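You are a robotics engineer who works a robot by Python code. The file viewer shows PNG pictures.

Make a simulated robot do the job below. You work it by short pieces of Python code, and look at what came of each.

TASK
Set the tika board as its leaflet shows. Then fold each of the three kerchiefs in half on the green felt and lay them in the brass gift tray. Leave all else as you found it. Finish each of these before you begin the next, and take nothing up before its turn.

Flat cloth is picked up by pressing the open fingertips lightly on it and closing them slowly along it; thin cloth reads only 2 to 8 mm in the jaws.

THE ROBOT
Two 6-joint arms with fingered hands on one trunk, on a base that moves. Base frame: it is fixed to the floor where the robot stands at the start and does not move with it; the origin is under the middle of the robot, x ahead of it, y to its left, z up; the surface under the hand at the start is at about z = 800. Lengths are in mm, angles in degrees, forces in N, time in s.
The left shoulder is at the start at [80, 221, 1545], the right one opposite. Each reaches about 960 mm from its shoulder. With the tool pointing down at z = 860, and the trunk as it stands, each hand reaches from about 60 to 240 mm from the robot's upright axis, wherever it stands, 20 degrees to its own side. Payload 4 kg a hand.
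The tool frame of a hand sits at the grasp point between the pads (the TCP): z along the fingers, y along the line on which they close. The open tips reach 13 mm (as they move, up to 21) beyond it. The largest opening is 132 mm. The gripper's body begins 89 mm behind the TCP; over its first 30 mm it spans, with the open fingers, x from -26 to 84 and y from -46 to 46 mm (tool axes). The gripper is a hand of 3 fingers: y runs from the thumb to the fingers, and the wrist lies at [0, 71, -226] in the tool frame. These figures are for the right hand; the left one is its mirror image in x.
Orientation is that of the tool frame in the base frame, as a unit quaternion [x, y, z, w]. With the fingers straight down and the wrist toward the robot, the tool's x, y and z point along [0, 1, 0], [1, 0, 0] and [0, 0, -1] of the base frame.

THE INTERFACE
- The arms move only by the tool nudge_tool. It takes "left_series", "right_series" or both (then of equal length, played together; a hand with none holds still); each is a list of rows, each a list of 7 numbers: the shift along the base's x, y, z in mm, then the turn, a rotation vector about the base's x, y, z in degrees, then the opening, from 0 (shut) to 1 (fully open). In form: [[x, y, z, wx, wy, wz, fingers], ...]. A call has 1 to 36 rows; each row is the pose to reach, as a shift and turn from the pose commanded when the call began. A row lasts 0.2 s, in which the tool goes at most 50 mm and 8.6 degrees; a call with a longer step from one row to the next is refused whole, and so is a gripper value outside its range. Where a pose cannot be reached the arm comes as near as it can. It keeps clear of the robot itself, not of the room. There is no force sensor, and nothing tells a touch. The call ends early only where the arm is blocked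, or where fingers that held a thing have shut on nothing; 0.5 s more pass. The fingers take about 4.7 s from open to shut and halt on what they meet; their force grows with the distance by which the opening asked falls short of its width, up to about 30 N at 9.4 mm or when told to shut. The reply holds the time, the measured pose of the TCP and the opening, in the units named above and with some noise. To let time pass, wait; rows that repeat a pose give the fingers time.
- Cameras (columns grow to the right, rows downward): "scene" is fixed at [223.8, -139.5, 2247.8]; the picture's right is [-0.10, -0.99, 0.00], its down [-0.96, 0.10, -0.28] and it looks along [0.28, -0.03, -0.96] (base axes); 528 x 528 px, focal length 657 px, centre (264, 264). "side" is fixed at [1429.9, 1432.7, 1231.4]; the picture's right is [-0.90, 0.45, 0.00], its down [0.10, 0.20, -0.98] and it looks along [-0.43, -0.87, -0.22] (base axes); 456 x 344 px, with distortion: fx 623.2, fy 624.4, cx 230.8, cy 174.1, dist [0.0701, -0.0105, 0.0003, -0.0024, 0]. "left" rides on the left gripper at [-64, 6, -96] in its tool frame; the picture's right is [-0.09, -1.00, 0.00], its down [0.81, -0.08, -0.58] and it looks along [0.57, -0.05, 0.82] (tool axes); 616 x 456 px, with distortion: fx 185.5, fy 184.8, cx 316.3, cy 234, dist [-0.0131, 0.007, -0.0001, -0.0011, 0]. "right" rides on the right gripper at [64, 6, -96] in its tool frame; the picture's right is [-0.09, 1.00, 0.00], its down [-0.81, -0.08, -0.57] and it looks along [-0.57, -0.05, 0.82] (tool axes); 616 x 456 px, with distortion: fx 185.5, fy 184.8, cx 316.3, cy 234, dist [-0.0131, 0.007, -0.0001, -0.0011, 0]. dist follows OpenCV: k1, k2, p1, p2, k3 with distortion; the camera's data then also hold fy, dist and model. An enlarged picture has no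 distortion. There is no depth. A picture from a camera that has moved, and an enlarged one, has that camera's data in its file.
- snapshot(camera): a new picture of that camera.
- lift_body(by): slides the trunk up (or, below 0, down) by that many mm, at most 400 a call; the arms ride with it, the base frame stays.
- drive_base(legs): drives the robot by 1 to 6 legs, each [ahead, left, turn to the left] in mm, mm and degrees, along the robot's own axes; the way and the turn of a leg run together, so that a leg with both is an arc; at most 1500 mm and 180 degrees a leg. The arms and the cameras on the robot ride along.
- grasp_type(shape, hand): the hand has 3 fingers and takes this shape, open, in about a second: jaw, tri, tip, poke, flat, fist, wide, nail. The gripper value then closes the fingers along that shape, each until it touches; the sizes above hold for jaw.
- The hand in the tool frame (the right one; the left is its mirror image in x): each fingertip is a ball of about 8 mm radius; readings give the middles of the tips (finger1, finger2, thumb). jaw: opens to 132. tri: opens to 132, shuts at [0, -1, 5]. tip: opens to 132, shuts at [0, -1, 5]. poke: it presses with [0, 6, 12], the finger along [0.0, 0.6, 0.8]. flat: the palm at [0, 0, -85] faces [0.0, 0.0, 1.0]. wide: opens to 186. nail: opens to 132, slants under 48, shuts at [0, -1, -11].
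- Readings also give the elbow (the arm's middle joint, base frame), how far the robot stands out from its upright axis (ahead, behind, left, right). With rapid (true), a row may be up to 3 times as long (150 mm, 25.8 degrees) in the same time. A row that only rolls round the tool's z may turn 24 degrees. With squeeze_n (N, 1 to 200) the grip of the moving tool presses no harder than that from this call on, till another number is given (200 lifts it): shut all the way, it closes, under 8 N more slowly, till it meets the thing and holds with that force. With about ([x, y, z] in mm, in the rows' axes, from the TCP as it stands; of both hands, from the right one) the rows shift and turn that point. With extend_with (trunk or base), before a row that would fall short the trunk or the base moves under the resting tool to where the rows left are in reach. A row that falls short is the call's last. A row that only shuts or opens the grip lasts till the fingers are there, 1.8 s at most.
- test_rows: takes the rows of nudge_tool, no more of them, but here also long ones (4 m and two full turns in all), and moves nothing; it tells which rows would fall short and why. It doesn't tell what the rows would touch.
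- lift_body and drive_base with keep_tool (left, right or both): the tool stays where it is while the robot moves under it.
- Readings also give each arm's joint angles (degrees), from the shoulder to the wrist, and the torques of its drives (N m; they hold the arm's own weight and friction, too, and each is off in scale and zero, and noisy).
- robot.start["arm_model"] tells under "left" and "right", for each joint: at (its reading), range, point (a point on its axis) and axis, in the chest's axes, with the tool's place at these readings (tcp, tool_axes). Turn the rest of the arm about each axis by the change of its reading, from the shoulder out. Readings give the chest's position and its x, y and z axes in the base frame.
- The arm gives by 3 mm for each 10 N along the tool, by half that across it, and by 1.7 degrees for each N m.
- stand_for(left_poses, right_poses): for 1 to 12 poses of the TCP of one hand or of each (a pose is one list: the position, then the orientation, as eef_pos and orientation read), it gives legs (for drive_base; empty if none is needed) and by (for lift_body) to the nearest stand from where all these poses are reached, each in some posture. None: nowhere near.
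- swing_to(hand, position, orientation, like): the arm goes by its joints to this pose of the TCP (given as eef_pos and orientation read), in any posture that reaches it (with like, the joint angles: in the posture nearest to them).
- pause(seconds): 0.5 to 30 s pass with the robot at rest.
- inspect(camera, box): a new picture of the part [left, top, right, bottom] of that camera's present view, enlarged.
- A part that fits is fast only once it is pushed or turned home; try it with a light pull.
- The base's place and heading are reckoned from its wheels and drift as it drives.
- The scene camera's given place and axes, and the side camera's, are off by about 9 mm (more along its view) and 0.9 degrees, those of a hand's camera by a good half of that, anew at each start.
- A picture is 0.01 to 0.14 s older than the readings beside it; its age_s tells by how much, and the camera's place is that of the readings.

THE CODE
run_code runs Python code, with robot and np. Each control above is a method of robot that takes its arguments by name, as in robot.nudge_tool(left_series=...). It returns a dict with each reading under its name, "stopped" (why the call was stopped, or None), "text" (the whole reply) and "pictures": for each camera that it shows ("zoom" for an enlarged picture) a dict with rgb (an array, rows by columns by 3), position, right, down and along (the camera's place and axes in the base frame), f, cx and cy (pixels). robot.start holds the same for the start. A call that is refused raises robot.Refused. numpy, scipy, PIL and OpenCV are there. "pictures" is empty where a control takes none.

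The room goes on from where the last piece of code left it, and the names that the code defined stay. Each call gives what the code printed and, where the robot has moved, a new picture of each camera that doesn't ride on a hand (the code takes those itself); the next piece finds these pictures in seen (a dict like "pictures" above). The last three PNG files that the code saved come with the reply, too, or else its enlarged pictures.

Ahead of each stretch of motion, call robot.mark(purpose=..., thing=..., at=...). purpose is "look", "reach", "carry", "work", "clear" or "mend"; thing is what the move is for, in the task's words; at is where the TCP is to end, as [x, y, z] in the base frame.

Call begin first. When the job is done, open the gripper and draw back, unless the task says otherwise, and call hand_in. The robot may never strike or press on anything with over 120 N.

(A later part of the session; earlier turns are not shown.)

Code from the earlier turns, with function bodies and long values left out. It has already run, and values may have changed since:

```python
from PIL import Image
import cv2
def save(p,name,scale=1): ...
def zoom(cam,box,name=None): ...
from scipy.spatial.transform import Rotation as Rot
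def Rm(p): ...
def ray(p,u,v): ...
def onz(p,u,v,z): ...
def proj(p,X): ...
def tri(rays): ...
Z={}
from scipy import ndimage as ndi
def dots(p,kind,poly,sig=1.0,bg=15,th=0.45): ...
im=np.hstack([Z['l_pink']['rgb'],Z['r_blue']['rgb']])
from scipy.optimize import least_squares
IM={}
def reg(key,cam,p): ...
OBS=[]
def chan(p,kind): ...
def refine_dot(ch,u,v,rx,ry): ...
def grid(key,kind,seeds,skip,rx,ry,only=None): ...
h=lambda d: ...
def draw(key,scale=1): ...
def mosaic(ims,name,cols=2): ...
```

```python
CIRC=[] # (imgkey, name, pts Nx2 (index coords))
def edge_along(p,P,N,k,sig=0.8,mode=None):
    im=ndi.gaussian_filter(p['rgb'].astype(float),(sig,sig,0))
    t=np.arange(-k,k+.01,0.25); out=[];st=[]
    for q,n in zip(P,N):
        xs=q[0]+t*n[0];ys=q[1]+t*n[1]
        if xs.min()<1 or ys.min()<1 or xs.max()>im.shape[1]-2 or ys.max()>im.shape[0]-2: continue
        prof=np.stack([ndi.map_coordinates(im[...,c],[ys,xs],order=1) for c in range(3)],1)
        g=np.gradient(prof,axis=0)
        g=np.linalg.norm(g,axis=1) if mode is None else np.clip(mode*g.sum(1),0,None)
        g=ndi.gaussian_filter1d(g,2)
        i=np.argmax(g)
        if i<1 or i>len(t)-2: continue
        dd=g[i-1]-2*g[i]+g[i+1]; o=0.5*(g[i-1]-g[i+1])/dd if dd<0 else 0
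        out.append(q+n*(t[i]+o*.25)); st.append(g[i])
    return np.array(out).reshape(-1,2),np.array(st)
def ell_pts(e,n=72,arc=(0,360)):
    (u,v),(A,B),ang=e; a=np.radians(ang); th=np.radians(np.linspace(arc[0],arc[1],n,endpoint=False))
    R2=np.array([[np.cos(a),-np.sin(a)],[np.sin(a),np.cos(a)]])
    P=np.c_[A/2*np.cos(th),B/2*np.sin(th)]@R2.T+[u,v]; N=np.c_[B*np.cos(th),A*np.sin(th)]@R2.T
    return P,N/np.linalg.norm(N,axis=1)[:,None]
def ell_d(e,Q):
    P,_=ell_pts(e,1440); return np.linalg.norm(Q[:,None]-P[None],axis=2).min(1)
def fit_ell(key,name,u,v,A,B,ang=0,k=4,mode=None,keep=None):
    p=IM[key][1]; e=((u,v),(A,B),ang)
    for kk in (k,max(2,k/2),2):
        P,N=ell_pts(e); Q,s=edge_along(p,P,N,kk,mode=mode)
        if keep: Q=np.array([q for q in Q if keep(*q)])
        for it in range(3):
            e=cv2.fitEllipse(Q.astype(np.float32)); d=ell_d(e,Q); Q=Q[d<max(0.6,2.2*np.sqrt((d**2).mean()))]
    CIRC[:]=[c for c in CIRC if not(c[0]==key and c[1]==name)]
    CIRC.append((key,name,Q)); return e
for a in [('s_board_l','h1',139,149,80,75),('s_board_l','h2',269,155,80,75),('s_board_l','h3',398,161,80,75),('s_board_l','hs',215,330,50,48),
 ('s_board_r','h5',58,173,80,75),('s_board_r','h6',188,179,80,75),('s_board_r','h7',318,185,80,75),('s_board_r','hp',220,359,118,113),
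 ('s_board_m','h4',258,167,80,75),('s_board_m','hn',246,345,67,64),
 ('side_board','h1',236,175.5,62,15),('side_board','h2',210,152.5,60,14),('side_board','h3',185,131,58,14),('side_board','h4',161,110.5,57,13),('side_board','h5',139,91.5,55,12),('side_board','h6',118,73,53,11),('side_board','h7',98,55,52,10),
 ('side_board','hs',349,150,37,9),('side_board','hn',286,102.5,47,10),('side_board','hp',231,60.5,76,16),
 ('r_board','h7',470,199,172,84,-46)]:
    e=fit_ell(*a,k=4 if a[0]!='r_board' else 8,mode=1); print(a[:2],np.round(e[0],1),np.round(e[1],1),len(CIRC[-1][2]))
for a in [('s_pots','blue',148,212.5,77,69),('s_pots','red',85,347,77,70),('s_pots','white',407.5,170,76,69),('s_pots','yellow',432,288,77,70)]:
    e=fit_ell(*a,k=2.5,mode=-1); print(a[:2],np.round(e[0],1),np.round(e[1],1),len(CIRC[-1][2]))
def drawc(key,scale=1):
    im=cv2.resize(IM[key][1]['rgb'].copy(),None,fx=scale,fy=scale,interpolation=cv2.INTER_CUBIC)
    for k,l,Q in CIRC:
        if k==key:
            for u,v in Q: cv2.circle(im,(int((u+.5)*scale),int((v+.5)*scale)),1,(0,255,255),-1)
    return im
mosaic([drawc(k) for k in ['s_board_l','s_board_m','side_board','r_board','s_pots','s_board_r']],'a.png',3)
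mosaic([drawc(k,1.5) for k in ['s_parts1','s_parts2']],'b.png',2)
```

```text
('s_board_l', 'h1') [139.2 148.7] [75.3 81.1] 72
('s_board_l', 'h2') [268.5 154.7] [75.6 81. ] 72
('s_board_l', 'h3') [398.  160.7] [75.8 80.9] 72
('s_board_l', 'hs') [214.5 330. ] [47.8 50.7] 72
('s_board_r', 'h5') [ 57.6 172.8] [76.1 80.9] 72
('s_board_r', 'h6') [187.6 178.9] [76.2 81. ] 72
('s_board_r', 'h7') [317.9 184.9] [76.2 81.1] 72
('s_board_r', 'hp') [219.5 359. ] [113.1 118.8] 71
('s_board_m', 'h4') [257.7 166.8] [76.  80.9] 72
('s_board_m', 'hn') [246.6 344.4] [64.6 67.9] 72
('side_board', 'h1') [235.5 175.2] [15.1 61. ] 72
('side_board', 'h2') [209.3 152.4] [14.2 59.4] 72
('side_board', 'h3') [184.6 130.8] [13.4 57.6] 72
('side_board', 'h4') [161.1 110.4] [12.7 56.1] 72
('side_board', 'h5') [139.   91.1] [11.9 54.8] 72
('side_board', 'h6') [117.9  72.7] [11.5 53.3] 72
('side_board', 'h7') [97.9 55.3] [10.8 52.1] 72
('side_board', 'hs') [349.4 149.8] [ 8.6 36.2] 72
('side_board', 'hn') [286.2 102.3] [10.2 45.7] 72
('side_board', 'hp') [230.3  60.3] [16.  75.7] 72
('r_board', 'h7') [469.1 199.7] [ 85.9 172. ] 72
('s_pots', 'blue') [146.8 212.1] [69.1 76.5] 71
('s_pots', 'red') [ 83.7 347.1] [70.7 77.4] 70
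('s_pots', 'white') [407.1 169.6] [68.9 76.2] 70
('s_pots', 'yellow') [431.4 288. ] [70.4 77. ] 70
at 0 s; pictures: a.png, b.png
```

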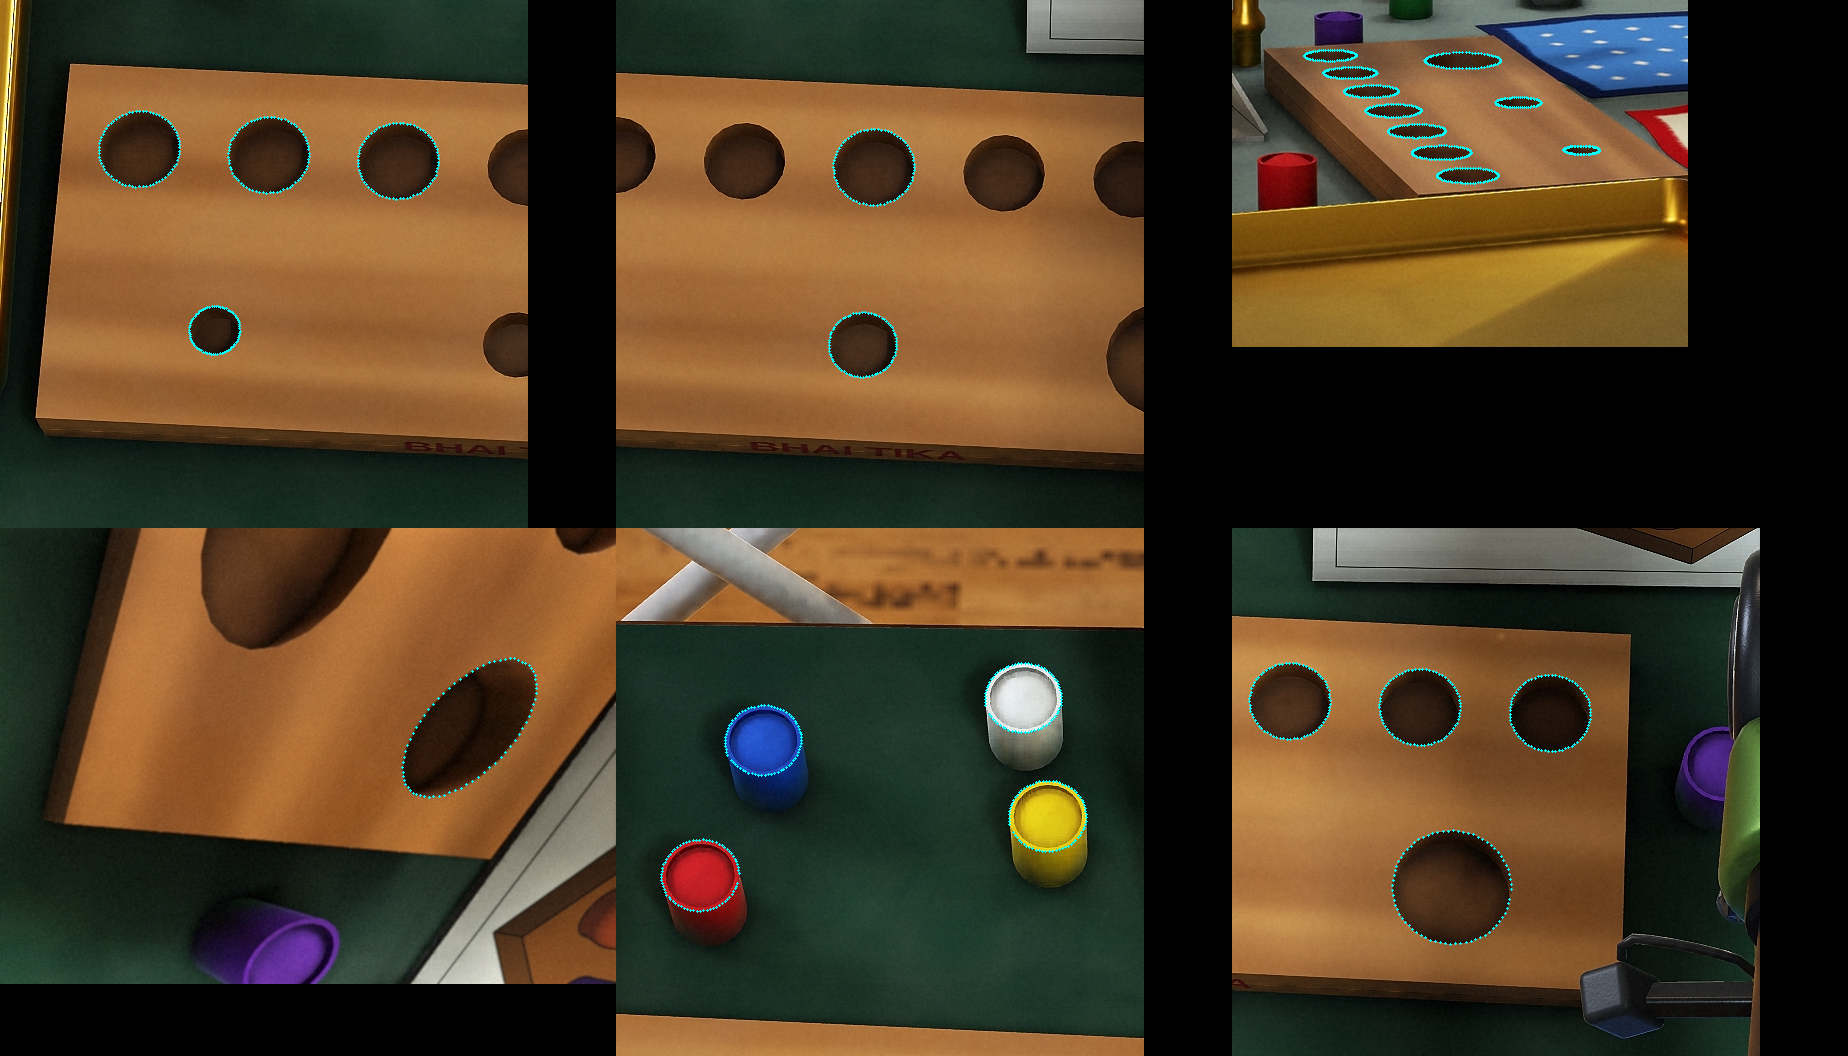

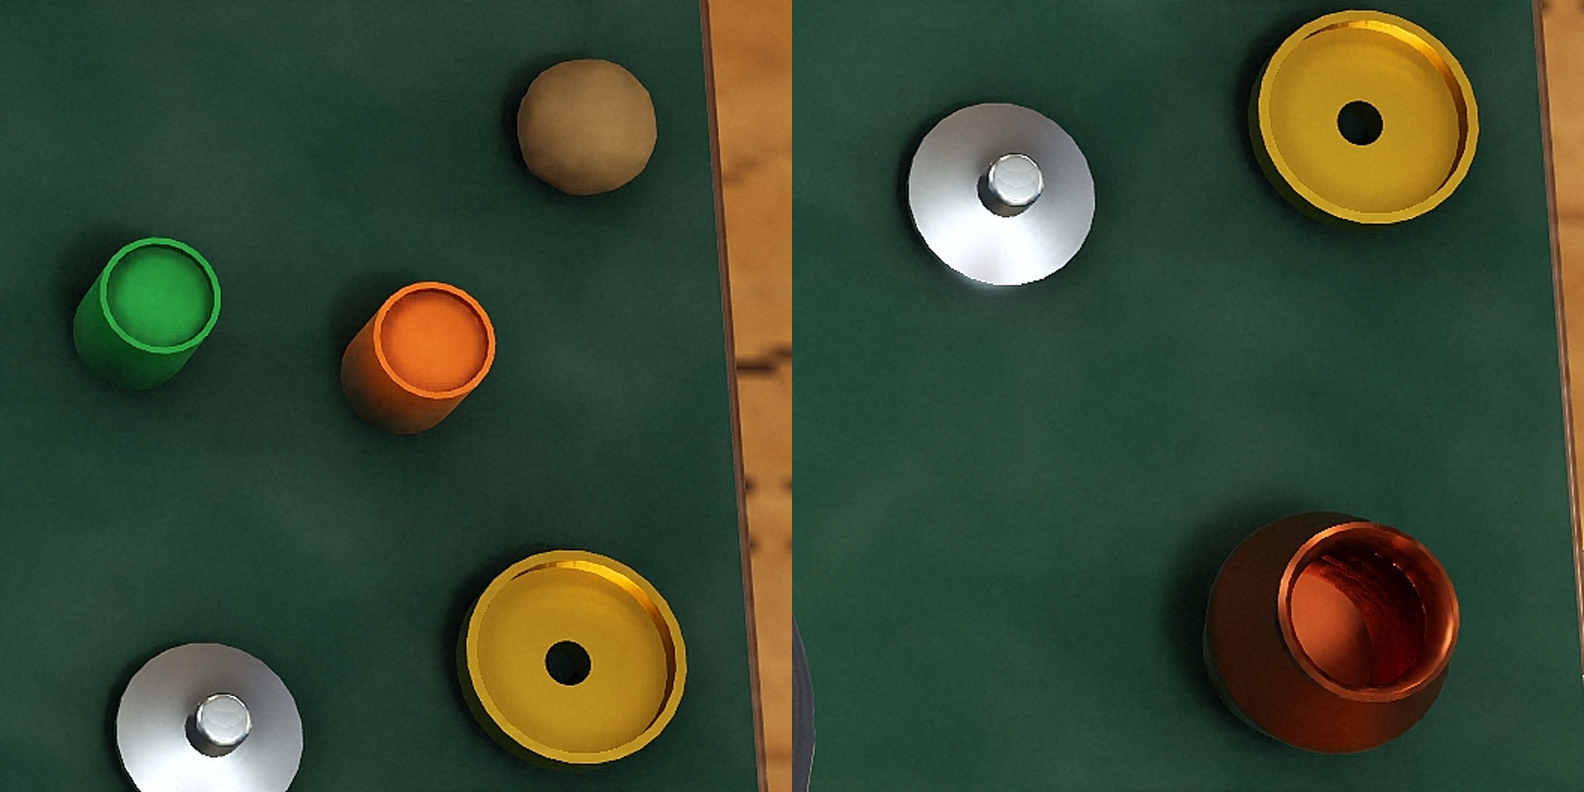

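```python
for a in [('s_parts1','green',160/1.5,295/1.5,80,77),('s_parts1','orange',434/1.5,340/1.5,80,77),('s_parts1','dish',576/1.5,656/1.5,147,142),('s_parts2','lid',210/1.5,194/1.5,124,122),('s_parts2','potrim',577/1.5,611/1.5,121,120),
  ('r_parts','green',495,190,68,43),('r_parts','orange',456,274,60,34),('r_stem','purple',212,147,168,100,-38),('side_pots','white',91,191,66,14),('side_pots','yellow',192.5,178,64,14),('side_pots','blue',180.5,237,68,15),('side_pots','red',319,238,68,15)]:
    e=fit_ell(*a,k=2.5,mode=-1); print(a[:2],np.round(e[0],1),np.round(e[1],1),len(CIRC[-1][2]))
fit_ell('s_parts1','dishhole',568/1.5,663/1.5,31,30,mode=1,k=3)
fit_ell('r_parts','dishhole',315,268,18,10,mode=1,k=2)
# board corners etc.
for o in [('s_board_l','bFL',70,64),('s_board_l','bNL',36,418),('s_board_r','bFR',398.5,106),('r_board','bFR',491,331),('r_board','bNR',65,295),('r_board','bNRb',45,293),('side_board','bFR',32,49),('side_board','bFRb',33,86),('s_board_l','bNLb',44,435.5)]:
    OBS.append((*o,1.2))
CAMS=['scene','side','left','right']
CAL={c:np.zeros(6) for c in CAMS}
POSEG={}  # imgkey->pose group for hand cams
def corr(p,cam,cal=None,dp=None):
    c=CAL[cam] if cal is None else cal
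    q=dict(p); R=Rm(p); U,_,Vt=np.linalg.svd(R); R=U@Vt
    pos=np.array(p['position'],float)+R@c[:3]; R=R@Rot.from_rotvec(np.radians(c[3:])).as_matrix()
    if dp is not None: pos=pos+dp[:3]; R=Rot.from_rotvec(np.radians(dp[3:])).as_matrix()@R
    q['position']=pos;q['right'],q['down'],q['along']=R.T; q['cx']=p['cx']-.5;q['cy']=p['cy']-.5
    return q
def backz(p,Q,z):
    d=np.c_[(Q[:,0]-p['cx'])/p['f'],(Q[:,1]-p['cy'])/p['f'],np.ones(len(Q))]@Rm(p).T
    return p['position']+d*((z-p['position'][2])/d[:,2])[:,None]
def circ_res(p,Q,c):
    f=lambda Q:np.linalg.norm(backz(p,Q,c[2])[:,:2]-c[:2],axis=1)
    f0=f(Q);g=np.hypot(f(Q+[.1,0])-f0,f(Q+[0,.1])-f0)/.1
    return (f0-c[3])/np.maximum(g,1e-6)
LM={};CI={};DP={}
ZG={'top':['h1','h2','h3','h4','h5','h6','h7','hs','hn','hp'],'pot':['white','yellow','red','blue','green','orange','purple']}
Z0=dict(dish=815,lid=808,potrim=865,dishhole=806)
def pg(key): return POSEG.get(key,IM[key][0]+'0') if IM[key][0] in('left','right') else None
EXTRA=[]
def BA(verbose=True):
    cnt={}
    for k,l,u,v,s in OBS: cnt.setdefault(l,set()).add(pg(k) or IM[k][0])
    obs=[o for o in OBS if len(cnt[o[1]])>1 or o[1][0]=='b' and o[1][1].isupper()]
    lms=sorted({o[1] for o in obs}); cis=sorted({c[1] for c in CIRC}); pgs=sorted({pg(o[0]) for o in obs+CIRC}-{None})
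    for k,l,u,v,s in obs:
        if l not in LM: LM[l]=onz(corr(IM[k][1],IM[k][0]),u,v,802)
    for k,l,Q in CIRC:
        if l not in CI:
            z=825 if l in ZG['top'] else Z0.get(l,835); P=backz(corr(IM[k][1],IM[k][0]),Q,z); c=P.mean(0); CI[l]=np.r_[c,np.linalg.norm(P-c,axis=1).mean()]
    x0=np.concatenate([CAL[c] for c in CAMS]+[DP.get(g,np.zeros(6)) for g in pgs]+[LM[l] for l in lms]+[CI[c] for c in cis])
    byim={}
    for k,l,u,v,s in obs: byim.setdefault(k,[]).append((lms.index(l),u,v,s))
    byim={k:np.array(v) for k,v in byim.items()}
    keys=set(byim)|{c[0] for c in CIRC}
    n1=24+6*len(pgs);n2=n1+3*len(lms)
    dotsi=[i for i,l in enumerate(lms) if l[:4] in('pink','blue','crea') and l[-1].isdigit()]
    def res(x,detail=False):
        cal=dict(zip(CAMS,x[:24].reshape(4,6)));dp=dict(zip(pgs,x[24:n1].reshape(-1,6)));L=x[n1:n2].reshape(-1,3);C=dict(zip(cis,x[n2:].reshape(-1,4)))
        P={k:corr(IM[k][1],IM[k][0],cal[IM[k][0]],dp.get(pg(k))) for k in keys}; r={}
        for c in CAMS: r['prior'+c]=cal[c]/([6,6,12,.6,.6,.6] if c in('scene','side') else [3,3,4,.35,.35,.35])
        for g in pgs: r['dp'+g]=dp[g]/[.5,.5,.5,.1,.1,.1]
        for k,a in byim.items(): r['pt '+k]=((proj(P[k],L[a[:,0].astype(int)])-a[:,1:3])/a[:,3:4]).ravel()
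        for k,l,Q in CIRC: r['c '+k+' '+l]=circ_res(P[k],Q[::3],C[l])/1.0
        Ld=dict(zip(lms,L))
        zt=np.array([C[n][2] for n in ZG['top'] if n in C]+[Ld[n][2] for n in('bFL','bNL','bFR','bNR') if n in Ld]);r['top']=(zt-zt.mean())/.05
        zp=np.array([C[n][2] for n in ZG['pot'] if n in C]);r['potz']=(zp-zp.mean())/.1
        rp=np.array([C[n][3] for n in ZG['pot'] if n in C]);r['potr']=(rp-rp.mean())/.1
        zd=L[dotsi,2];r['dots']=(zd-zd.mean())/1.0
        r['bb']=np.array([(Ld[n+'b']-Ld[n])[i]/.1 for n in('bNR','bFR','bNL') for i in(0,1)])
        r['weak']=np.array([(C[n][2]-Z0[n])/15 for n in Z0 if n in C])
        for i,e in enumerate(EXTRA): r['x%d'%i]=e(cal,dp,Ld,C)
        return r if detail else np.concatenate(list(r.values()))
    s=least_squares(res,x0,loss='soft_l1',f_scale=2,x_scale='jac',max_nfev=40); x=s.x
    CAL.update(zip(CAMS,x[:24].reshape(4,6)));DP.update(zip(pgs,x[24:n1].reshape(-1,6)));LM.update(zip(lms,x[n1:n2].reshape(-1,3)));CI.update(zip(cis,x[n2:].reshape(-1,4)))
    sd=np.sqrt(np.diag(np.linalg.pinv(s.jac.T@s.jac)))
    if verbose:
        print('cost',s.cost,{k:round(float(np.sqrt((v**2).mean())),2) for k,v in res(x,True).items() if len(v) and np.sqrt((v**2).mean())>.7})
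        for i,c in enumerate(CAMS): print(c,CAL[c],sd[6*i:6*i+6])
        for g in pgs: print(g,DP[g])
        for i,c in enumerate(cis): print(c,CI[c],sd[n2+4*i:n2+4*i+4])
        for l in lms:
            if lms.index(l) not in dotsi: print(l,LM[l])
        print('dots z',np.mean([LM[lms[i]][2] for i in dotsi]),np.std([LM[lms[i]][2] for i in dotsi]))
import time;t=time.time();BA();print(time.time()-t)
```

```text
('s_parts1', 'green') [106.4 196.5] [75.7 82. ] 71
('s_parts1', 'orange') [289.1 226.4] [75.9 83. ] 70
('s_parts1', 'dish') [383.9 437.5] [138.2 150.8] 72
('s_parts2', 'lid') [139.3 128.8] [118.8 126.9] 72
('s_parts2', 'potrim') [383.9 407.7] [115.5 125.3] 65
('r_parts', 'green') [495.4 189.9] [44.4 68.6] 72
('r_parts', 'orange') [456.  274.6] [34.3 59.4] 72
('r_stem', 'purple') [212.4 147.1] [100.3 167.4] 68
('side_pots', 'white') [ 85.5 190. ] [12.8 64.7] 34
('side_pots', 'yellow') [191.6 176.6] [14.6 63.7] 71
('side_pots', 'blue') [180.4 236.9] [13.5 67.4] 46
('side_pots', 'red') [320.1 238.6] [13.5 67.8] 47
cost 395.68367397083085 {'priorside': 1.05, 'priorleft': 1.45, 'priorright': 1.18, 'dpleft0': 8.45, 'dpright0': 4.89, 'pt s_blue': 2.49, 'pt r_blue': 1.09, 'pt s_board_r': 0.99, 'pt r_board': 16.37, 'pt side_board': 1.05, 'c s_board_r h7': 0.82, 'c r_parts orange': 1.21, 'c side_pots white': 1.53, 'c side_pots blue': 1.16, 'c side_pots red': 1.25, 'potz': 1.44}
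scene [-0.92 -0.2   1.72  0.01 -0.03 -0.01] [4.32 3.87 9.13 0.14 0.14 0.17]
side [-6.4  -0.23 26.86  0.02 -0.19 -0.38] [ 5.4   4.14 11.89  0.02  0.17  0.06]
left [ 4.03 -2.57 -9.75  0.3   0.24  0.6 ] [2.73 3.11 5.89 0.25 0.24 0.22]
right [-0.17  2.75  8.3  -0.53 -0.02 -0.32] [2.46 3.05 4.68 0.27 0.17 0.19]
left0 [ -2.56  -0.44 -10.    -0.1    0.06  -0.04]
right0 [-0.57 -4.84 -2.76 -0.38  0.09  0.18]
blue [920.49 -67.58 835.27  14.93] [3.33 3.64 4.33 0.12]
dish [ 497.49 -602.93  813.12   27.15] [ 4.3   7.08 15.04  0.34]
dishhole [ 495.87 -600.36  813.58    5.5 ] [3.   5.62 4.42 0.08]
green [ 594.17 -509.63  835.32   15.05] [2.79 5.06 4.33 0.12]
h1 [780.57  -6.92 825.1   15.51] [2.71 3.54 4.36 0.13]
h2 [773.12 -56.22 825.09  15.52] [2.69 3.55 4.36 0.13]
h3 [ 765.63 -105.54  825.08   15.52] [2.69 3.59 4.36 0.13]
h4 [ 758.17 -154.87  825.06   15.52] [2.69 3.68 4.36 0.13]
h5 [ 750.71 -204.24  825.05   15.52] [2.7  3.79 4.36 0.13]
h6 [ 743.21 -253.63  825.04   15.54] [2.72 3.94 4.36 0.13]
h7 [ 735.43 -302.85  824.99   15.37] [2.75 4.1  4.36 0.12]
hn [ 687.2  -143.95  825.06   12.85] [2.49 3.64 4.36 0.12]
hp [ 669.97 -257.48  825.03   22.46] [2.54 3.94 4.36 0.18]
hs [704.42 -30.46 825.09   9.56] [2.48 3.51 4.36 0.1 ]
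lid [ 488.65 -511.05  806.17   23.15] [ 4.14  6.12 15.04  0.29]
orange [ 575.74 -575.36  835.68   15.08] [2.9  5.43 4.33 0.12]
potrim [ 371.05 -564.83  864.15   21.08] [ 3.7   6.85 15.01  0.28]
purple [ 705.27 -363.54  835.24   14.95] [2.73 4.34 4.33 0.12]
red [865.62 -38.8  835.3   14.98] [3.06 3.58 4.33 0.12]
white [ 928.53 -170.92  835.26   14.99] [3.43 3.79 4.33 0.13]
yellow [ 876.99 -175.61  835.29   14.98] [3.17 3.77 4.33 0.12]
bFL [818.14  17.44 825.06]
bFR [ 764.72 -338.56  825.06]
bFRb [ 764.7  -338.61  801.41]
bNL [676.2   38.94 825.06]
bNLb [676.2   38.95 803.04]
bNR [ 625.31 -306.8   825.05]
bNRb [ 625.33 -306.79  794.4 ]
dots z 799.6457152580363 0.4421712984037078
35.98138928413391
at 0 s; pictures: none, as the robot has not moved
```

```python
def BA(verbose=True,iters=5,show=None):
    cnt={}
    for k,l,u,v,s in OBS: cnt.setdefault(l,set()).add(pg(k) or IM[k][0])
    obs=[o for o in OBS if len(cnt[o[1]])>1 or o[1][0]=='b' and o[1][1].isupper()]
    lms=sorted({o[1] for o in obs}); cis=sorted({c[1] for c in CIRC}); pgs=sorted({pg(o[0]) for o in obs+CIRC}-{None})
    for k,l,u,v,s in obs:
        if l not in LM: LM[l]=onz(corr(IM[k][1],IM[k][0]),u,v,802)
    for k,l,Q in CIRC:
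        if l not in CI:
            z=825 if l in ZG['top'] else Z0.get(l,835); P=backz(corr(IM[k][1],IM[k][0]),Q,z); c=P.mean(0); CI[l]=np.r_[c,np.linalg.norm(P-c,axis=1).mean()]
    V={}
    for c in CAMS: V['cal',c]=CAL[c].copy()
    for g in pgs: V['dp',g]=DP.get(g,np.zeros(6)).copy()
    for l in lms: V['L',l]=LM[l].copy()
    for c in cis: V['C',c]=CI[c].copy()
    off={};n=0
    for k,v in V.items(): off[k]=n;n+=len(v)
    F=[] # name, keys, fn, robust
    def camkeys(k): return [('cal',IM[k][0])]+([('dp',pg(k))] if pg(k) else [])
    cache={}
    def cam(k,a):
        key=(k,)+tuple(x.tobytes() for x in a)
        if key not in cache: cache[key]=corr(IM[k][1],IM[k][0],a[0],a[1] if len(a)>1 else None)
        return cache[key]
    for c in CAMS: F.append(('prior'+c,[('cal',c)],lambda a,c=c:a[0]/([6,6,12,.6,.6,.6] if c in('scene','side') else [3,3,4,.35,.35,.35]),False))
    for g in pgs: F.append(('dp'+g,[('dp',g)],lambda a:a[0]/[.5,.5,.5,.1,.1,.1],False))
    for k,l,u,v,s in obs: F.append(('pt '+k,[('L',l)]+camkeys(k),lambda a,k=k,u=u,v=v,s=s:(proj(cam(k,a[1:]),a[0])[0]-[u,v])/s,True))
    for k,l,Q in CIRC: F.append(('c '+k+' '+l,[('C',l)]+camkeys(k),lambda a,k=k,Q=Q:circ_res(cam(k,a[1:]),Q[::3],a[0]),True))
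    def same(name,keys,i,s):
        keys=[k for k in keys if k in V]
        if len(keys)>1: F.append((name,keys,lambda a:(np.array([x[i] for x in a])-np.mean([x[i] for x in a]))/s,False))
    same('top',[('C',n) for n in ZG['top']]+[('L',n) for n in('bFL','bNL','bFR','bNR')],2,.05)
    same('potz',[('C',n) for n in ZG['pot']],2,.1);same('potr',[('C',n) for n in ZG['pot']],3,.1)
    dk=[('L',l) for l in lms if l[:4] in('pink','blue','crea') and l[-1].isdigit()];same('dots',dk,2,.7)
    for n_ in('bNR','bFR','bNL'):
        if ('L',n_+'b') in V and ('L',n_) in V:
            for i in(0,1): same('bb',[('L',n_),('L',n_+'b')],i,.1)
    for n_ in Z0:
        if ('C',n_) in V: F.append(('weak',[('C',n_)],lambda a,n_=n_:np.array([(a[0][2]-Z0[n_])/15]),False))
    F+=EXTRA
    for it in range(iters):
        H=np.eye(n)*1e-6;g=np.zeros(n);stat={};cost=0
        for name,keys,fn,rob in F:
            a=[V[k] for k in keys];r=fn(a);J=[];idx=[]
            for i,k in enumerate(keys):
                for j in range(len(a[i])):
                    b=list(a);b[i]=a[i].copy();b[i][j]+=1e-3;J.append((fn(b)-r)/1e-3);idx.append(off[k]+j)
            J=np.array(J).T;w=1/(1+(r/2.5)**2) if rob and it>0 else np.ones(len(r))
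            H[np.ix_(idx,idx)]+=J.T@(J*w[:,None]);g[idx]+=J.T@(r*w);stat.setdefault(name,[]).extend(r);cost+=(w*r*r).sum()
        dx=-np.linalg.solve(H,g)
        for k in V: V[k]=V[k]+dx[off[k]:off[k]+len(V[k])]
    sd=np.sqrt(np.diag(np.linalg.inv(H)))
    for (t,k),v in V.items(): {'cal':CAL,'dp':DP,'L':LM,'C':CI}[t][k]=v
    if verbose:
        print('cost',round(cost,1),'step',np.abs(dx).max().round(3),{k:round(float(np.sqrt(np.mean(np.square(v)))),2) for k,v in stat.items() if np.sqrt(np.mean(np.square(v)))>.8})
        for k,v in V.items():
            if k not in dk and (show is None or k[0]=='cal' or k[1] in show): print(k[1],v,sd[off[k]:off[k]+len(v)])
        print('dots z',np.mean([V[k][2] for k in dk]).round(2),np.std([V[k][2] for k in dk]).round(2))
for c in CAMS: CAL[c]=np.zeros(6)
DP.clear()
t=time.time();BA();print(time.time()-t)
for k,l,u,v,s in OBS:
    if k=='r_board': print(l,u,v,proj(corr(IM[k][1],'right',None,DP['right0']),LM[l]))
```

```text
cost 103.5 step 0.107 {'priorleft': 0.8, 'priorright': 0.95, 'c side_pots white': 1.42, 'c side_pots blue': 1.18, 'c side_pots red': 1.33}
scene [-3.48  0.78 -1.64  0.2  -0.41  0.01] [3.58 3.69 6.51 0.13 0.12 0.14]
side [-5.68  2.24 11.8   0.15 -0.16 -0.42] [4.43 2.61 8.5  0.02 0.14 0.06]
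left [2.   3.01 1.07 0.14 0.06 0.51] [2.06 2.3  2.4  0.23 0.22 0.19]
right [ 1.6   1.24  3.62 -0.12  0.24 -0.66] [2.22 2.32 2.55 0.12 0.14 0.15]
left0 [-0.06  0.07  0.03 -0.01  0.03 -0.03] [0.5 0.5 0.5 0.1 0.1 0.1]
right0 [ 0.04 -0.06 -0.03 -0.01  0.02  0.06] [0.5 0.5 0.5 0.1 0.1 0.1]
bFL [822.87  29.88 829.44] [2.35 2.3  2.62]
bFR [ 768.99 -325.71  829.44] [2.45 2.66 2.62]
bFRb [ 768.97 -325.7   806.24] [2.45 2.67 2.79]
bNL [680.71  51.38 829.44] [2.09 2.24 2.62]
bNLb [680.7   51.39 807.13] [2.09 2.25 3.38]
bNR [ 627.29 -304.5   829.44] [2.28 2.59 2.62]
bNRb [ 627.28 -304.54  808.69] [2.28 2.59 3.3 ]
blue [925.5  -55.15 839.37  14.97] [2.6  2.31 2.61 0.1 ]
dish [ 502.24 -590.89  815.     27.12] [ 4.05  5.83 15.    0.32]
dishhole [ 500.61 -588.26  815.82    5.48] [2.7  3.62 2.68 0.08]
green [ 598.25 -497.29  839.4    15.  ] [2.5  3.22 2.61 0.09]
h1 [785.19   5.46 829.43  15.54] [2.21 2.22 2.62 0.11]
h2 [777.67 -43.94 829.43  15.55] [2.22 2.21 2.62 0.11]
h3 [770.11 -93.34 829.43  15.54] [2.23 2.23 2.62 0.11]
h4 [ 762.58 -142.74  829.43   15.54] [2.24 2.27 2.62 0.11]
h5 [ 755.07 -192.14  829.44   15.53] [2.27 2.34 2.62 0.11]
h6 [ 747.51 -241.54  829.44   15.56] [2.3  2.44 2.62 0.11]
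h7 [ 739.98 -290.95  829.43   15.49] [2.34 2.55 2.62 0.09]
hn [ 691.49 -131.92  829.44   12.86] [2.13 2.24 2.62 0.1 ]
hp [ 674.17 -245.48  829.44   22.47] [2.21 2.43 2.62 0.14]
hs [708.83 -18.28 829.44   9.58] [2.09 2.18 2.62 0.09]
lid [ 493.4  -499.18  808.     23.14] [ 3.88  4.87 15.    0.27]
orange [ 580.02 -562.76  839.39   15.05] [2.61 3.49 2.61 0.1 ]
potrim [ 375.67 -553.53  865.     21.06] [ 3.32  5.61 15.    0.26]
purple [ 709.56 -352.43  839.4    15.01] [2.36 2.71 2.61 0.09]
red [870.51 -26.41 839.4   15.02] [2.43 2.27 2.61 0.1 ]
white [ 933.4  -158.63  839.38   15.01] [2.69 2.4  2.61 0.1 ]
yellow [ 881.68 -163.39  839.45   15.  ] [2.53 2.36 2.61 0.1 ]
dots z 804.11 0.14
0.44281005859375
bFR 491 331 [[490.07 330.12]]
bNR 65 295 [[ 64.85 295.81]]
bNRb 45 293 [[ 45.17 292.08]]
at 0 s; pictures: none, as the robot has not moved
```

```python
Z['side_under']=zoom('side',[130,215,456,344]); save(Z['side_under'],'a.png',2)
Z['s_under']=zoom('scene',[60,300,500,528]); save(Z['s_under'],'b.png',2)
Z['side_leaf']=zoom('side',[70,70,230,215]); save(Z['side_leaf'],'c.png',2)
for k in ['side_under','s_under','side_leaf']: print(k,Z[k]['rgb'].shape)
```

```text
side_under (347, 456, 3)
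s_under (528, 528, 3)
side_leaf (347, 456, 3)
at 0 s; pictures: a.png, b.png, c.png
```

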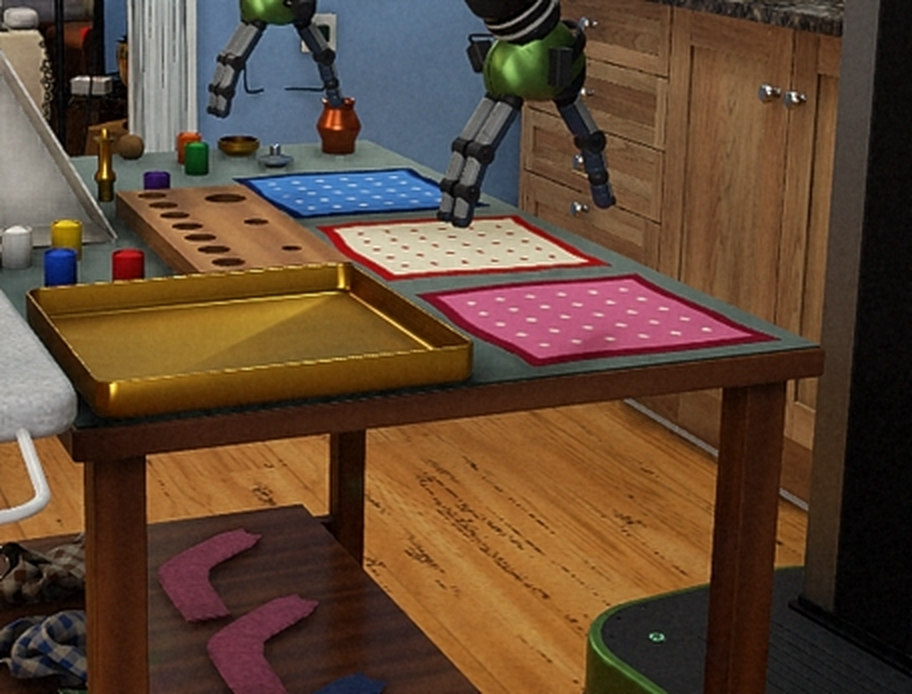

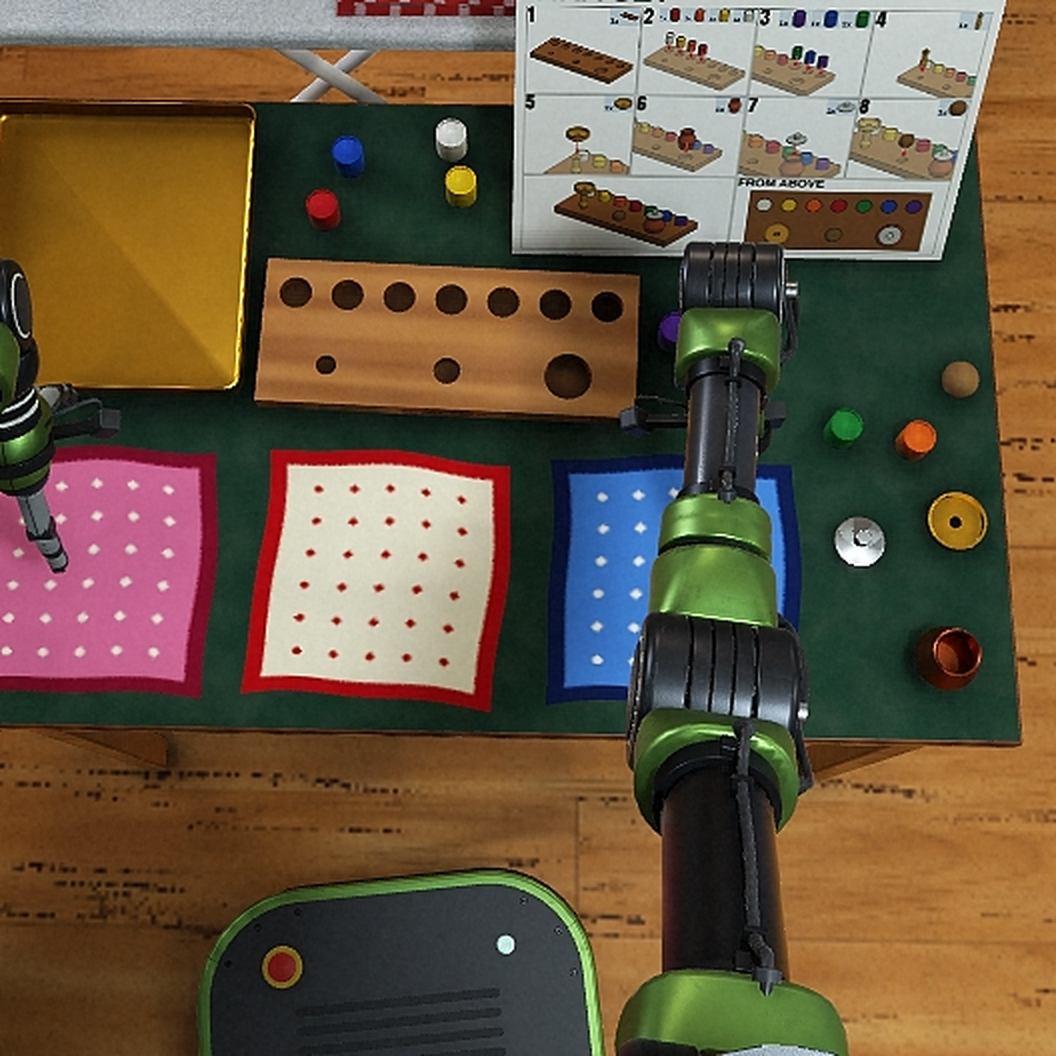

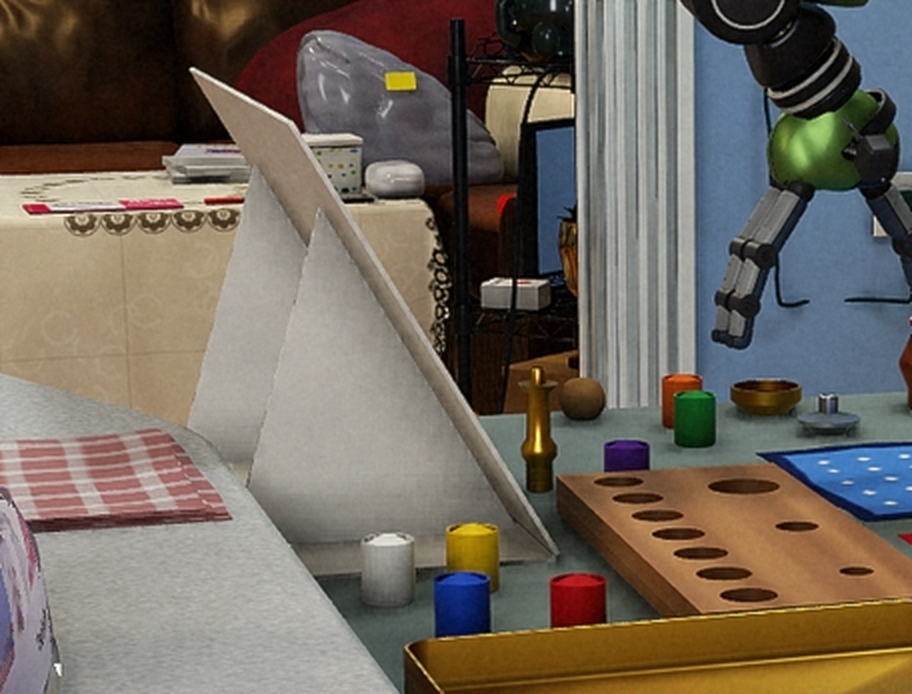

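```python
def C(key): return corr(IM[key][1],IM[key][0],None,DP.get(pg(key)))
for k in ['side_under','side_leaf']: reg(k,'side',Z[k])
reg('s_under','scene',Z['s_under'])
Z['s_leaf']=reg('s_leaf','scene',zoom('scene',[270,70,475,205]))
print('leaf TL',tri([ray(C('s_leaf'),14,106),ray(C('side_leaf'),296/2,124/2)]))
print('leaf TR',tri([ray(C('s_leaf'),543,113),ray(C('side_leaf'),193/2,68/2)]))
print('leaf BL',tri([ray(C('s_leaf'),9,409),ray(C('side_leaf'),558/2,553/2)]))
print('leaf BR',onz(C('s_leaf'),469,416,808))
print('table NR',onz(C('s_under'),1021/2,744/2,801),'near edge L',onz(C('s_under'),0,727/2,801))
print('leg L foot',onz(C('s_under'),165/2,765/2,0),'leg R',onz(C('s_under'),815/2,780/2,0))
print('base led',tri([ray(C('s_under'),505/2,944/2),ray(C('side_under'),657/2,637/2)]))
for z in (200,300,400): print('shelf',z,onz(C('side_under'),302/2,505/2,z),onz(C('side_under'),478/2,692/2,z))
print('base front',[onz(C('s_under'),u/2,v/2,270) for u,v in[(400,874),(500,868),(598,1000),(200,1000),(290,887)]])
print('stem top',tri([ray(C('r_stem'),490,412),ray(C('side_leaf'),538/2,367/2)]))
print('stem collar',tri([ray(C('r_stem'),440,387),ray(C('side_leaf'),538/2,382/2)]))
print('dish',tri([ray(C('s_parts1'),384,437.5),ray(C('r_parts'),314,277)]))
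print('lid knob',tri([ray(C('s_parts2'),224/1.5,180/1.5),ray(C('r_parts'),265,187),ray(C('side_right'),244.5,116)]))
print('pot rim',tri([ray(C('s_parts2'),384,407.7),ray(C('side_right'),359,34)]))
print('nut',tri([ray(C('s_parts1'),587/1.5,127/1.5),ray(C('r_parts'),551,289),ray(C('side_leaf'),582/2,398/2)]))
AM=robot.start['arm_model']
def fk(hand,q):
    m=AM[hand];R=np.eye(3);t=np.zeros(3);pts=[]
    for i in range(7):
        p=np.array(m['point'][i]);pts.append(R@p+t)
        if i==2: continue
        a=np.array(m['axis'][i]);Ri=Rot.from_rotvec(a/np.linalg.norm(a)*np.radians(q[i]-m['at'][i])).as_matrix()
        t=t+R@(p-Ri@p);R=R@Ri
    return R@np.array(m['tcp'])+t,R@np.array(m['tool_axes']).T,pts
def Ryaw(psi): return Rot.from_euler('z',psi,degrees=True).as_matrix()@np.array([[0,1,0],[1,0,0],[0,0,-1.]])
JI=[0,1,3,4,5,6]
def ik(hand,pos,R,chest,head=0,q0=None):
    Rb=Rot.from_euler('z',head,degrees=True).as_matrix();p=Rb.T@(np.array(pos,float)-chest);Rt=Rb.T@R
    rg=np.array(AM[hand]['range'])[JI];q0=np.array(AM[hand]['at'] if q0 is None else q0,float)
    def f(x):
        q=np.zeros(7);q[JI]=x;a,b,_=fk(hand,q);return np.r_[a-p,Rot.from_matrix(b@Rt.T).as_rotvec()*300]
    s=least_squares(f,np.clip(q0[JI],rg[:,0]+.1,rg[:,1]-.1),bounds=(rg[:,0],rg[:,1]),max_nfev=60);q=np.zeros(7);q[JI]=s.x
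    return q,np.linalg.norm(s.fun)
print(fk('left',AM['left']['at']))
for hand in('left','right'):
  q=None
  for psi in np.arange(0,200,20)*(1):
    q,e=ik(hand,[770,-90,850],Ryaw(psi),np.array([150,-200,1250.]) if hand=='left' else np.array([150,130,1250.]),0,q);print(hand,psi,q.round(0),round(e,1))
```

```text
leaf TL (array([ 960.51, -224.64, 1067.68]), [np.float64(1.8931180776411491), np.float64(1.893118077641013)])
leaf TR (array([ 912.  , -640.27, 1067.8 ]), [np.float64(0.9445172765673697), np.float64(0.9445172765674622)])
leaf BL (array([ 812.13, -207.62,  807.89]), [np.float64(0.2563833704132902), np.float64(0.25638337041346393)])
leaf BR [ 762.2  -624.69  808.  ]
table NR [ 295.   -615.24  801.  ] near edge L [402.1  302.21 801.  ]
leg L foot [425.46 314.87   0.  ] leg R [ 314.79 -586.1     0.  ]
base led (array([ 150.69, -134.37,  259.27]), [np.float64(0.45253445253113744), np.float64(0.452534452531099)])
shelf 200 [ 284.42 -819.15  200.  ] [ 358.23 -205.47  200.  ]
shelf 300 [ 396.01 -601.02  300.  ] [462.63 -47.11 300.  ]
shelf 400 [ 507.61 -382.89  400.  ] [567.03 111.24 400.  ]
base front [array([243.83, -16.67, 270.  ]), array([ 238.8 , -137.54,  270.  ]), array([  78.08, -237.57,  270.  ]), array([124.48, 230.83, 270.  ]), array([241.96, 116.6 , 270.  ])]
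stem top (array([ 752.62, -397.  ,  885.73]), [np.float64(0.00877762784112595), np.float64(0.008777627841167732)])
stem collar (array([ 752.53, -397.73,  875.67]), [np.float64(0.03611733770592908), np.float64(0.036117337706138966)])
dish (array([ 500.65, -588.8 ,  821.39]), [np.float64(0.20781338110904715), np.float64(0.20781338110935532)])
lid knob (array([ 492.11, -497.63,  830.53]), [np.float64(0.1399917115751812), np.float64(0.5497453290152113), np.float64(0.4412702984308298)])
pot rim (array([ 374.69, -551.31,  872.22]), [np.float64(0.10644604167499389), np.float64(0.10644604167483877)])
nut (array([ 636.91, -617.06,  818.57]), [np.float64(0.5305035885453605), np.float64(0.8428506647187447), np.float64(0.5301497714881228)])
(array([ 594.7,  221.2, -633. ]), array([[-0.  ,  1.  ,  0.01],
       [ 1.  ,  0.  , -0.  ],
       [-0.  ,  0.01, -1.  ]]), [array([ 74.2, 221.4, 103.9]), array([ 74.6, 221.4,   0.3]), array([152. , 221.4, -81.3]), array([ 360.1,  221.3, -245.7]), array([ 447.9,  221.3, -321.3]), array([ 664.1,  221.3, -407. ]), array([ 619.4,  221.3, -460.9])])
left 0 [ -11.   72.    0.    2.    7. -115.   12.] 64.3
left 20 [  -8.   72.    0.    2.   19. -115.   31.] 61.5
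left 40 [  -6.   73.    0.    2.   29. -111.   48.] 70.9
left 60 [  -5.   72.    0.    2.   36. -103.   64.] 86.3
left 80 [ -4.  72.   0.   2.  40. -93.  80.] 104.4
left 100 [ -4.  72.   0.   2.  41. -82.  96.] 123.7
left 120 [ -5.  72.   0.   2.  36. -71. 115.] 141.9
left 140 [ -7.  72.   0.   2.  26. -61. 137.] 156.3
left 160 [-10.  73.   0.   2.   9. -55. 166.] 164.1
left 180 [ -6.  72.   0.   2.  10. -53. 172.] 181.4
right 0 [  -0.   71.    0.    2.    0. -115.    0.] 74.7
right 20 [  -2.   72.    0.    2.  -13. -115.  -20.] 72.0
right 40 [  -4.   72.    0.    2.  -24. -115.  -38.] 72.5
right 60 [  -6.   72.    0.    2.  -33. -109.  -55.] 85.3
right 80 [  -7.   72.    0.    2.  -38. -100.  -71.] 102.1
right 100 [ -8.  72.   0.   2. -41. -90. -87.] 120.9
right 120 [  -7.   72.    0.    2.  -39.  -79. -104.] 140.1
right 140 [  -6.   72.    0.    2.  -33.  -68. -124.] 157.1
right 160 [  -3.   72.    0.    2.  -20.  -58. -149.] 169.2
right 180 [  -2.   72.    0.    2.   -7.  -55. -172.] 175.2
at 0 s; pictures: 038_zoom.png
```

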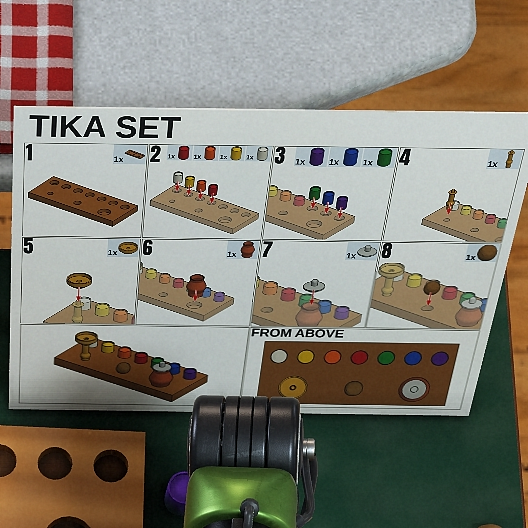

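```python
def Raxis(a,th):
    a=np.array(a,float);a/=np.linalg.norm(a);K=np.array([[0,-a[2],a[1]],[a[2],0,-a[0]],[-a[1],a[0],0]]);th=np.radians(th)
    return np.eye(3)+np.sin(th)*K+(1-np.cos(th))*K@K
def fkJ(hand,q):
    m=AM[hand];R=np.eye(3);t=np.zeros(3);P=[];A=[]
    for i in JI:
        p=np.array(m['point'][i]);P.append(R@p+t);A.append(R@np.array(m['axis'][i]))
        Ri=Raxis(m['axis'][i],q[i]-m['at'][i]);t=t+R@(p-Ri@p);R=R@Ri
    x=R@np.array(m['tcp'])+t
    return x,R@np.array(m['tool_axes']).T,np.array(P),np.array(A)
def ik1(hand,p,Rt,q0):
    rg=np.array(AM[hand]['range']);q=np.array(q0,float)
    for it in range(40):
        x,R,P,A=fkJ(hand,q);e=np.r_[p-x,cv2.Rodrigues(Rt@R.T)[0].ravel()*300]
        if np.linalg.norm(e)<.05: break
        J=np.r_[np.cross(A,x-P).T,A.T*300];dq=np.degrees(np.linalg.solve(J.T@J+np.eye(6)*30,J.T@e));dq*=min(1,20/np.abs(dq).max())
        q[JI]+=dq;q=np.clip(q,rg[:,0],rg[:,1])
    return q,np.linalg.norm(e)
def ik(hand,pos,R,chest,head=0,q0=None,psi=0):
    Rb=Raxis([0,0,1],head);p=Rb.T@(np.array(pos,float)-chest);Rt=Rb.T@R;s=1 if hand=='left' else -1
    best=None
    for g in ([] if q0 is None else [q0])+[[0,20,0,70,s*30*np.sign(psi),-80,s*np.clip(psi,-150,150)*.9]]:
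        q,e=ik1(hand,p,Rt,g)
        if best is None or e<best[1]: best=(q,e)
        if e<.2: break
    return best
for hand,sg in(('left',1),('right',-1)):
  for cz in(1545,1450,1350,1250):
    print(hand,cz)
    for psi in(-150,-120,-90,-60,0,60,90,120,150):
        ok=[d for d in range(250,900,25) if ik(hand,[75+d,sg*221,828],Ryaw(psi),np.array([0,0,cz]),psi=psi)[1]<.5]
        print('  ',psi,(min(ok),max(ok)) if ok else None,end='')
    print()
  break
```

```text
left 1545
   -150 (250, 575)   -120 (250, 550)   -90 (250, 500)   -60 (250, 475)   0 (350, 450)   60 (250, 475)   90 (250, 500)   120 (250, 550)   150 (250, 575)
left 1450
   -150 (250, 650)   -120 (250, 625)   -90 (250, 575)   -60 (400, 550)   0 (525, 525)   60 (400, 550)   90 (250, 575)   120 (250, 625)   150 (250, 650)
left 1350
   -150 (250, 700)   -120 (250, 675)   -90 (250, 650)   -60 (575, 600)   0 None   60 (575, 600)   90 (250, 650)   120 (250, 675)   150 (250, 700)
left 1250
   -150 (275, 750)   -120 (250, 725)   -90 (525, 675)   -60 (650, 650)   0 None   60 (650, 650)   90 (525, 675)   120 (250, 725)   150 (275, 750)
at 0 s; pictures: none, as the robot has not moved
```

```python
def circle3(c,r,n=90): a=np.linspace(0,2*np.pi,n);return np.c_[c[0]+r*np.cos(a),c[1]+r*np.sin(a),np.full(n,c[2])]
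def overlay(p,curves,scale=1,col=(0,255,255),gamma=1):
    im=cv2.resize((255*(p['rgb']/255.)**gamma).astype(np.uint8),None,fx=scale,fy=scale,interpolation=cv2.INTER_CUBIC)
    for c in curves:
        for u,v in proj(p,c):
            if abs(u)<5000 and abs(v)<5000: cv2.circle(im,(int(round((u+.5)*scale-.5)),int(round((v+.5)*scale-.5))),1,col,-1)
    return im
cv=[circle3(CI[h_][:3]-[0,0,d],CI[h_][3],50) for h_ in('h7','hp') for d in(0,10,16)]
a=overlay(C('r_board'),cv,1.5,gamma=.6)
cv=[circle3(CI[h_][:3]-[0,0,d],CI[h_][3],24) for h_ in('h1','hs','hn') for d in(10,20)]
b=overlay(C('s_board_l'),cv,1.5,gamma=.5)
mosaic([a,b],'a.png')
ims=[]
for n_,c in dict(stem=(752.6,-397.3,845),pot=(374.7,-551.3,840),lid=(492.1,-497.6,815),dish=(500.6,-588.8,815)).items():
    uv=proj(corr(robot.start['pictures']['side'],'side'),c)[0]
    key='side_'+n_;reg(key,'side',zoom('side',[int(uv[0]-26),int(uv[1]-20),int(uv[0]+26),int(uv[1]+20)]));p=C(key)
    r_=np.array(p['right']);pts=[np.array([[c[0],c[1],z]])+np.outer([-30,-20,-10,0,10,20,30],r_) for z in range(803,894,10)]
    ims.append(overlay(p,pts,1.6,gamma=.8))
mosaic(ims,'b.png')
def chest_of(x,y,h,z): return np.array([x,y,z])+Raxis([0,0,1],h)@[5.5,0,0]
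for cz in(1400,1350,1300):
    ch=chest_of(150,-230,-7,cz);print(cz)
    for hand,n_,p,psi in[('left','white',(933,-159,835),150),('left','yellow',(882,-163,835),150),('left','blue',(925,-55,835),150),('left','h1',(785,5,845),160),('left','h6',(747,-241,845),140),('right','orange',(580,-563,835),135),('right','h3',(770,-93,845),171),('right','hs',(709,-18,880),171),('right','pot',(375,-551,850),120),('right','nut',(637,-617,825),130),('right','stem',(752,-397,860),155)]:
        q,e=ik(hand,p,Ryaw(psi),ch,-7,psi=psi);print('  ',n_,q.round(0),round(e,1),'elbow',(Raxis([0,0,1],-7)@fk(hand,q)[2][3]+ch).round(0))
```

```text
1400
   white [ -3.  46.   0.  32.  20. -42. 149.] 0.0 elbow [ 549.  -69. 1168.]
   yellow [ -4.  32.   0.  57.  16. -52. 155.] 0.0 elbow [ 485.  -64. 1104.]
   blue [  7.  40.   0.  43.  25. -50. 139.] 0.0 elbow [ 529.  -20. 1140.]
   h1 [ 13.  13.   0.  88.  18. -65. 151.] 0.0 elbow [ 377.   -8. 1044.]
   h6 [-15.  14.   0.  87.  13. -63. 160.] 0.0 elbow [ 374.  -67. 1046.]
   orange [   2.   -8.    0.  110.  -23.  -70. -143.] 0.0 elbow [ 192. -457. 1024.]
   h3 [ -44.   45.    0.   36.  -34.  -56. -121.] 0.0 elbow [ 436. -282. 1162.]
   hs [ -53.   44.    0.   44.  -35.  -67. -117.] 0.0 elbow [ 403. -252. 1157.]
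   pot [   6.  -39.    0.  134.  -30.  -68. -128.] 0.0 elbow [   4. -413. 1083.]
   nut [   8.    3.    0.   97.  -24.  -67. -142.] 0.0 elbow [ 260. -474. 1028.]
   stem [ -18.   18.    0.   84.  -24.  -69. -142.] 0.0 elbow [ 351. -431. 1055.]
1350
   white [ -3.  42.   0.  47.  16. -53. 154.] 0.0 elbow [ 535.  -67. 1100.]
   yellow [ -4.  32.   0.  66.  14. -60. 158.] 0.0 elbow [ 483.  -63. 1052.]
   blue [  7.  38.   0.  54.  22. -59. 144.] 0.0 elbow [ 520.  -20. 1081.]
   h1 [ 13.  14.   0.  95.  17. -73. 154.] 0.0 elbow [384.  -7. 996.]
   h6 [-15.  15.   0.  93.  12. -70. 162.] 0.0 elbow [381. -70. 998.]
   orange [   2.   -6.    0.  117.  -22.  -78. -146.] 0.0 elbow [ 201. -458.  974.]
   h3 [ -44.   42.    0.   49.  -31.  -65. -127.] 0.0 elbow [ 427. -289. 1099.]
   hs [ -53.   43.    0.   54.  -33.  -74. -122.] 0.0 elbow [ 400. -255. 1102.]
   pot [   6.  -38.    0.  142.  -29.  -76. -133.] 0.0 elbow [   7. -414. 1032.]
   nut [   8.    4.    0.  104.  -22.  -75. -146.] 0.0 elbow [ 266. -475.  979.]
   stem [ -18.   19.    0.   90.  -23.  -76. -145.] 0.0 elbow [ 358. -429. 1008.]
1300
   white [ -3.  42.   0.  56.  15. -61. 157.] 0.0 elbow [ 533.  -67. 1048.]
   yellow [ -4.  33.   0.  73.  13. -68. 160.] 0.0 elbow [ 487.  -64. 1005.]
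   blue [  7.  39.   0.  62.  20. -67. 148.] 0.0 elbow [ 521.  -20. 1032.]
   h1 [ 13.  16.   0. 100.  17. -80. 156.] 0.0 elbow [398.  -5. 951.]
   h6 [-15.  17.   0.  99.  12. -78. 163.] 0.0 elbow [393. -75. 953.]
   orange [   2.   -4.    0.  123.  -22.  -86. -150.] 0.0 elbow [ 218. -461.  924.]
   h3 [ -44.   42.    0.   58.  -29.  -72. -132.] 0.0 elbow [ 426. -289. 1049.]
   hs [ -53.   44.    0.   61.  -32.  -81. -126.] 0.0 elbow [ 403. -252. 1056.]
   pot [   6.  -36.    0.  147.  -28.  -84. -138.] 20.0 elbow [  19. -416.  974.]
   nut [   8.    6.    0.  110.  -22.  -83. -149.] 0.0 elbow [ 279. -479.  932.]
   stem [ -18.   21.    0.   96.  -22.  -83. -148.] 0.0 elbow [ 371. -427.  965.]
at 0 s; pictures: a.png, b.png
```

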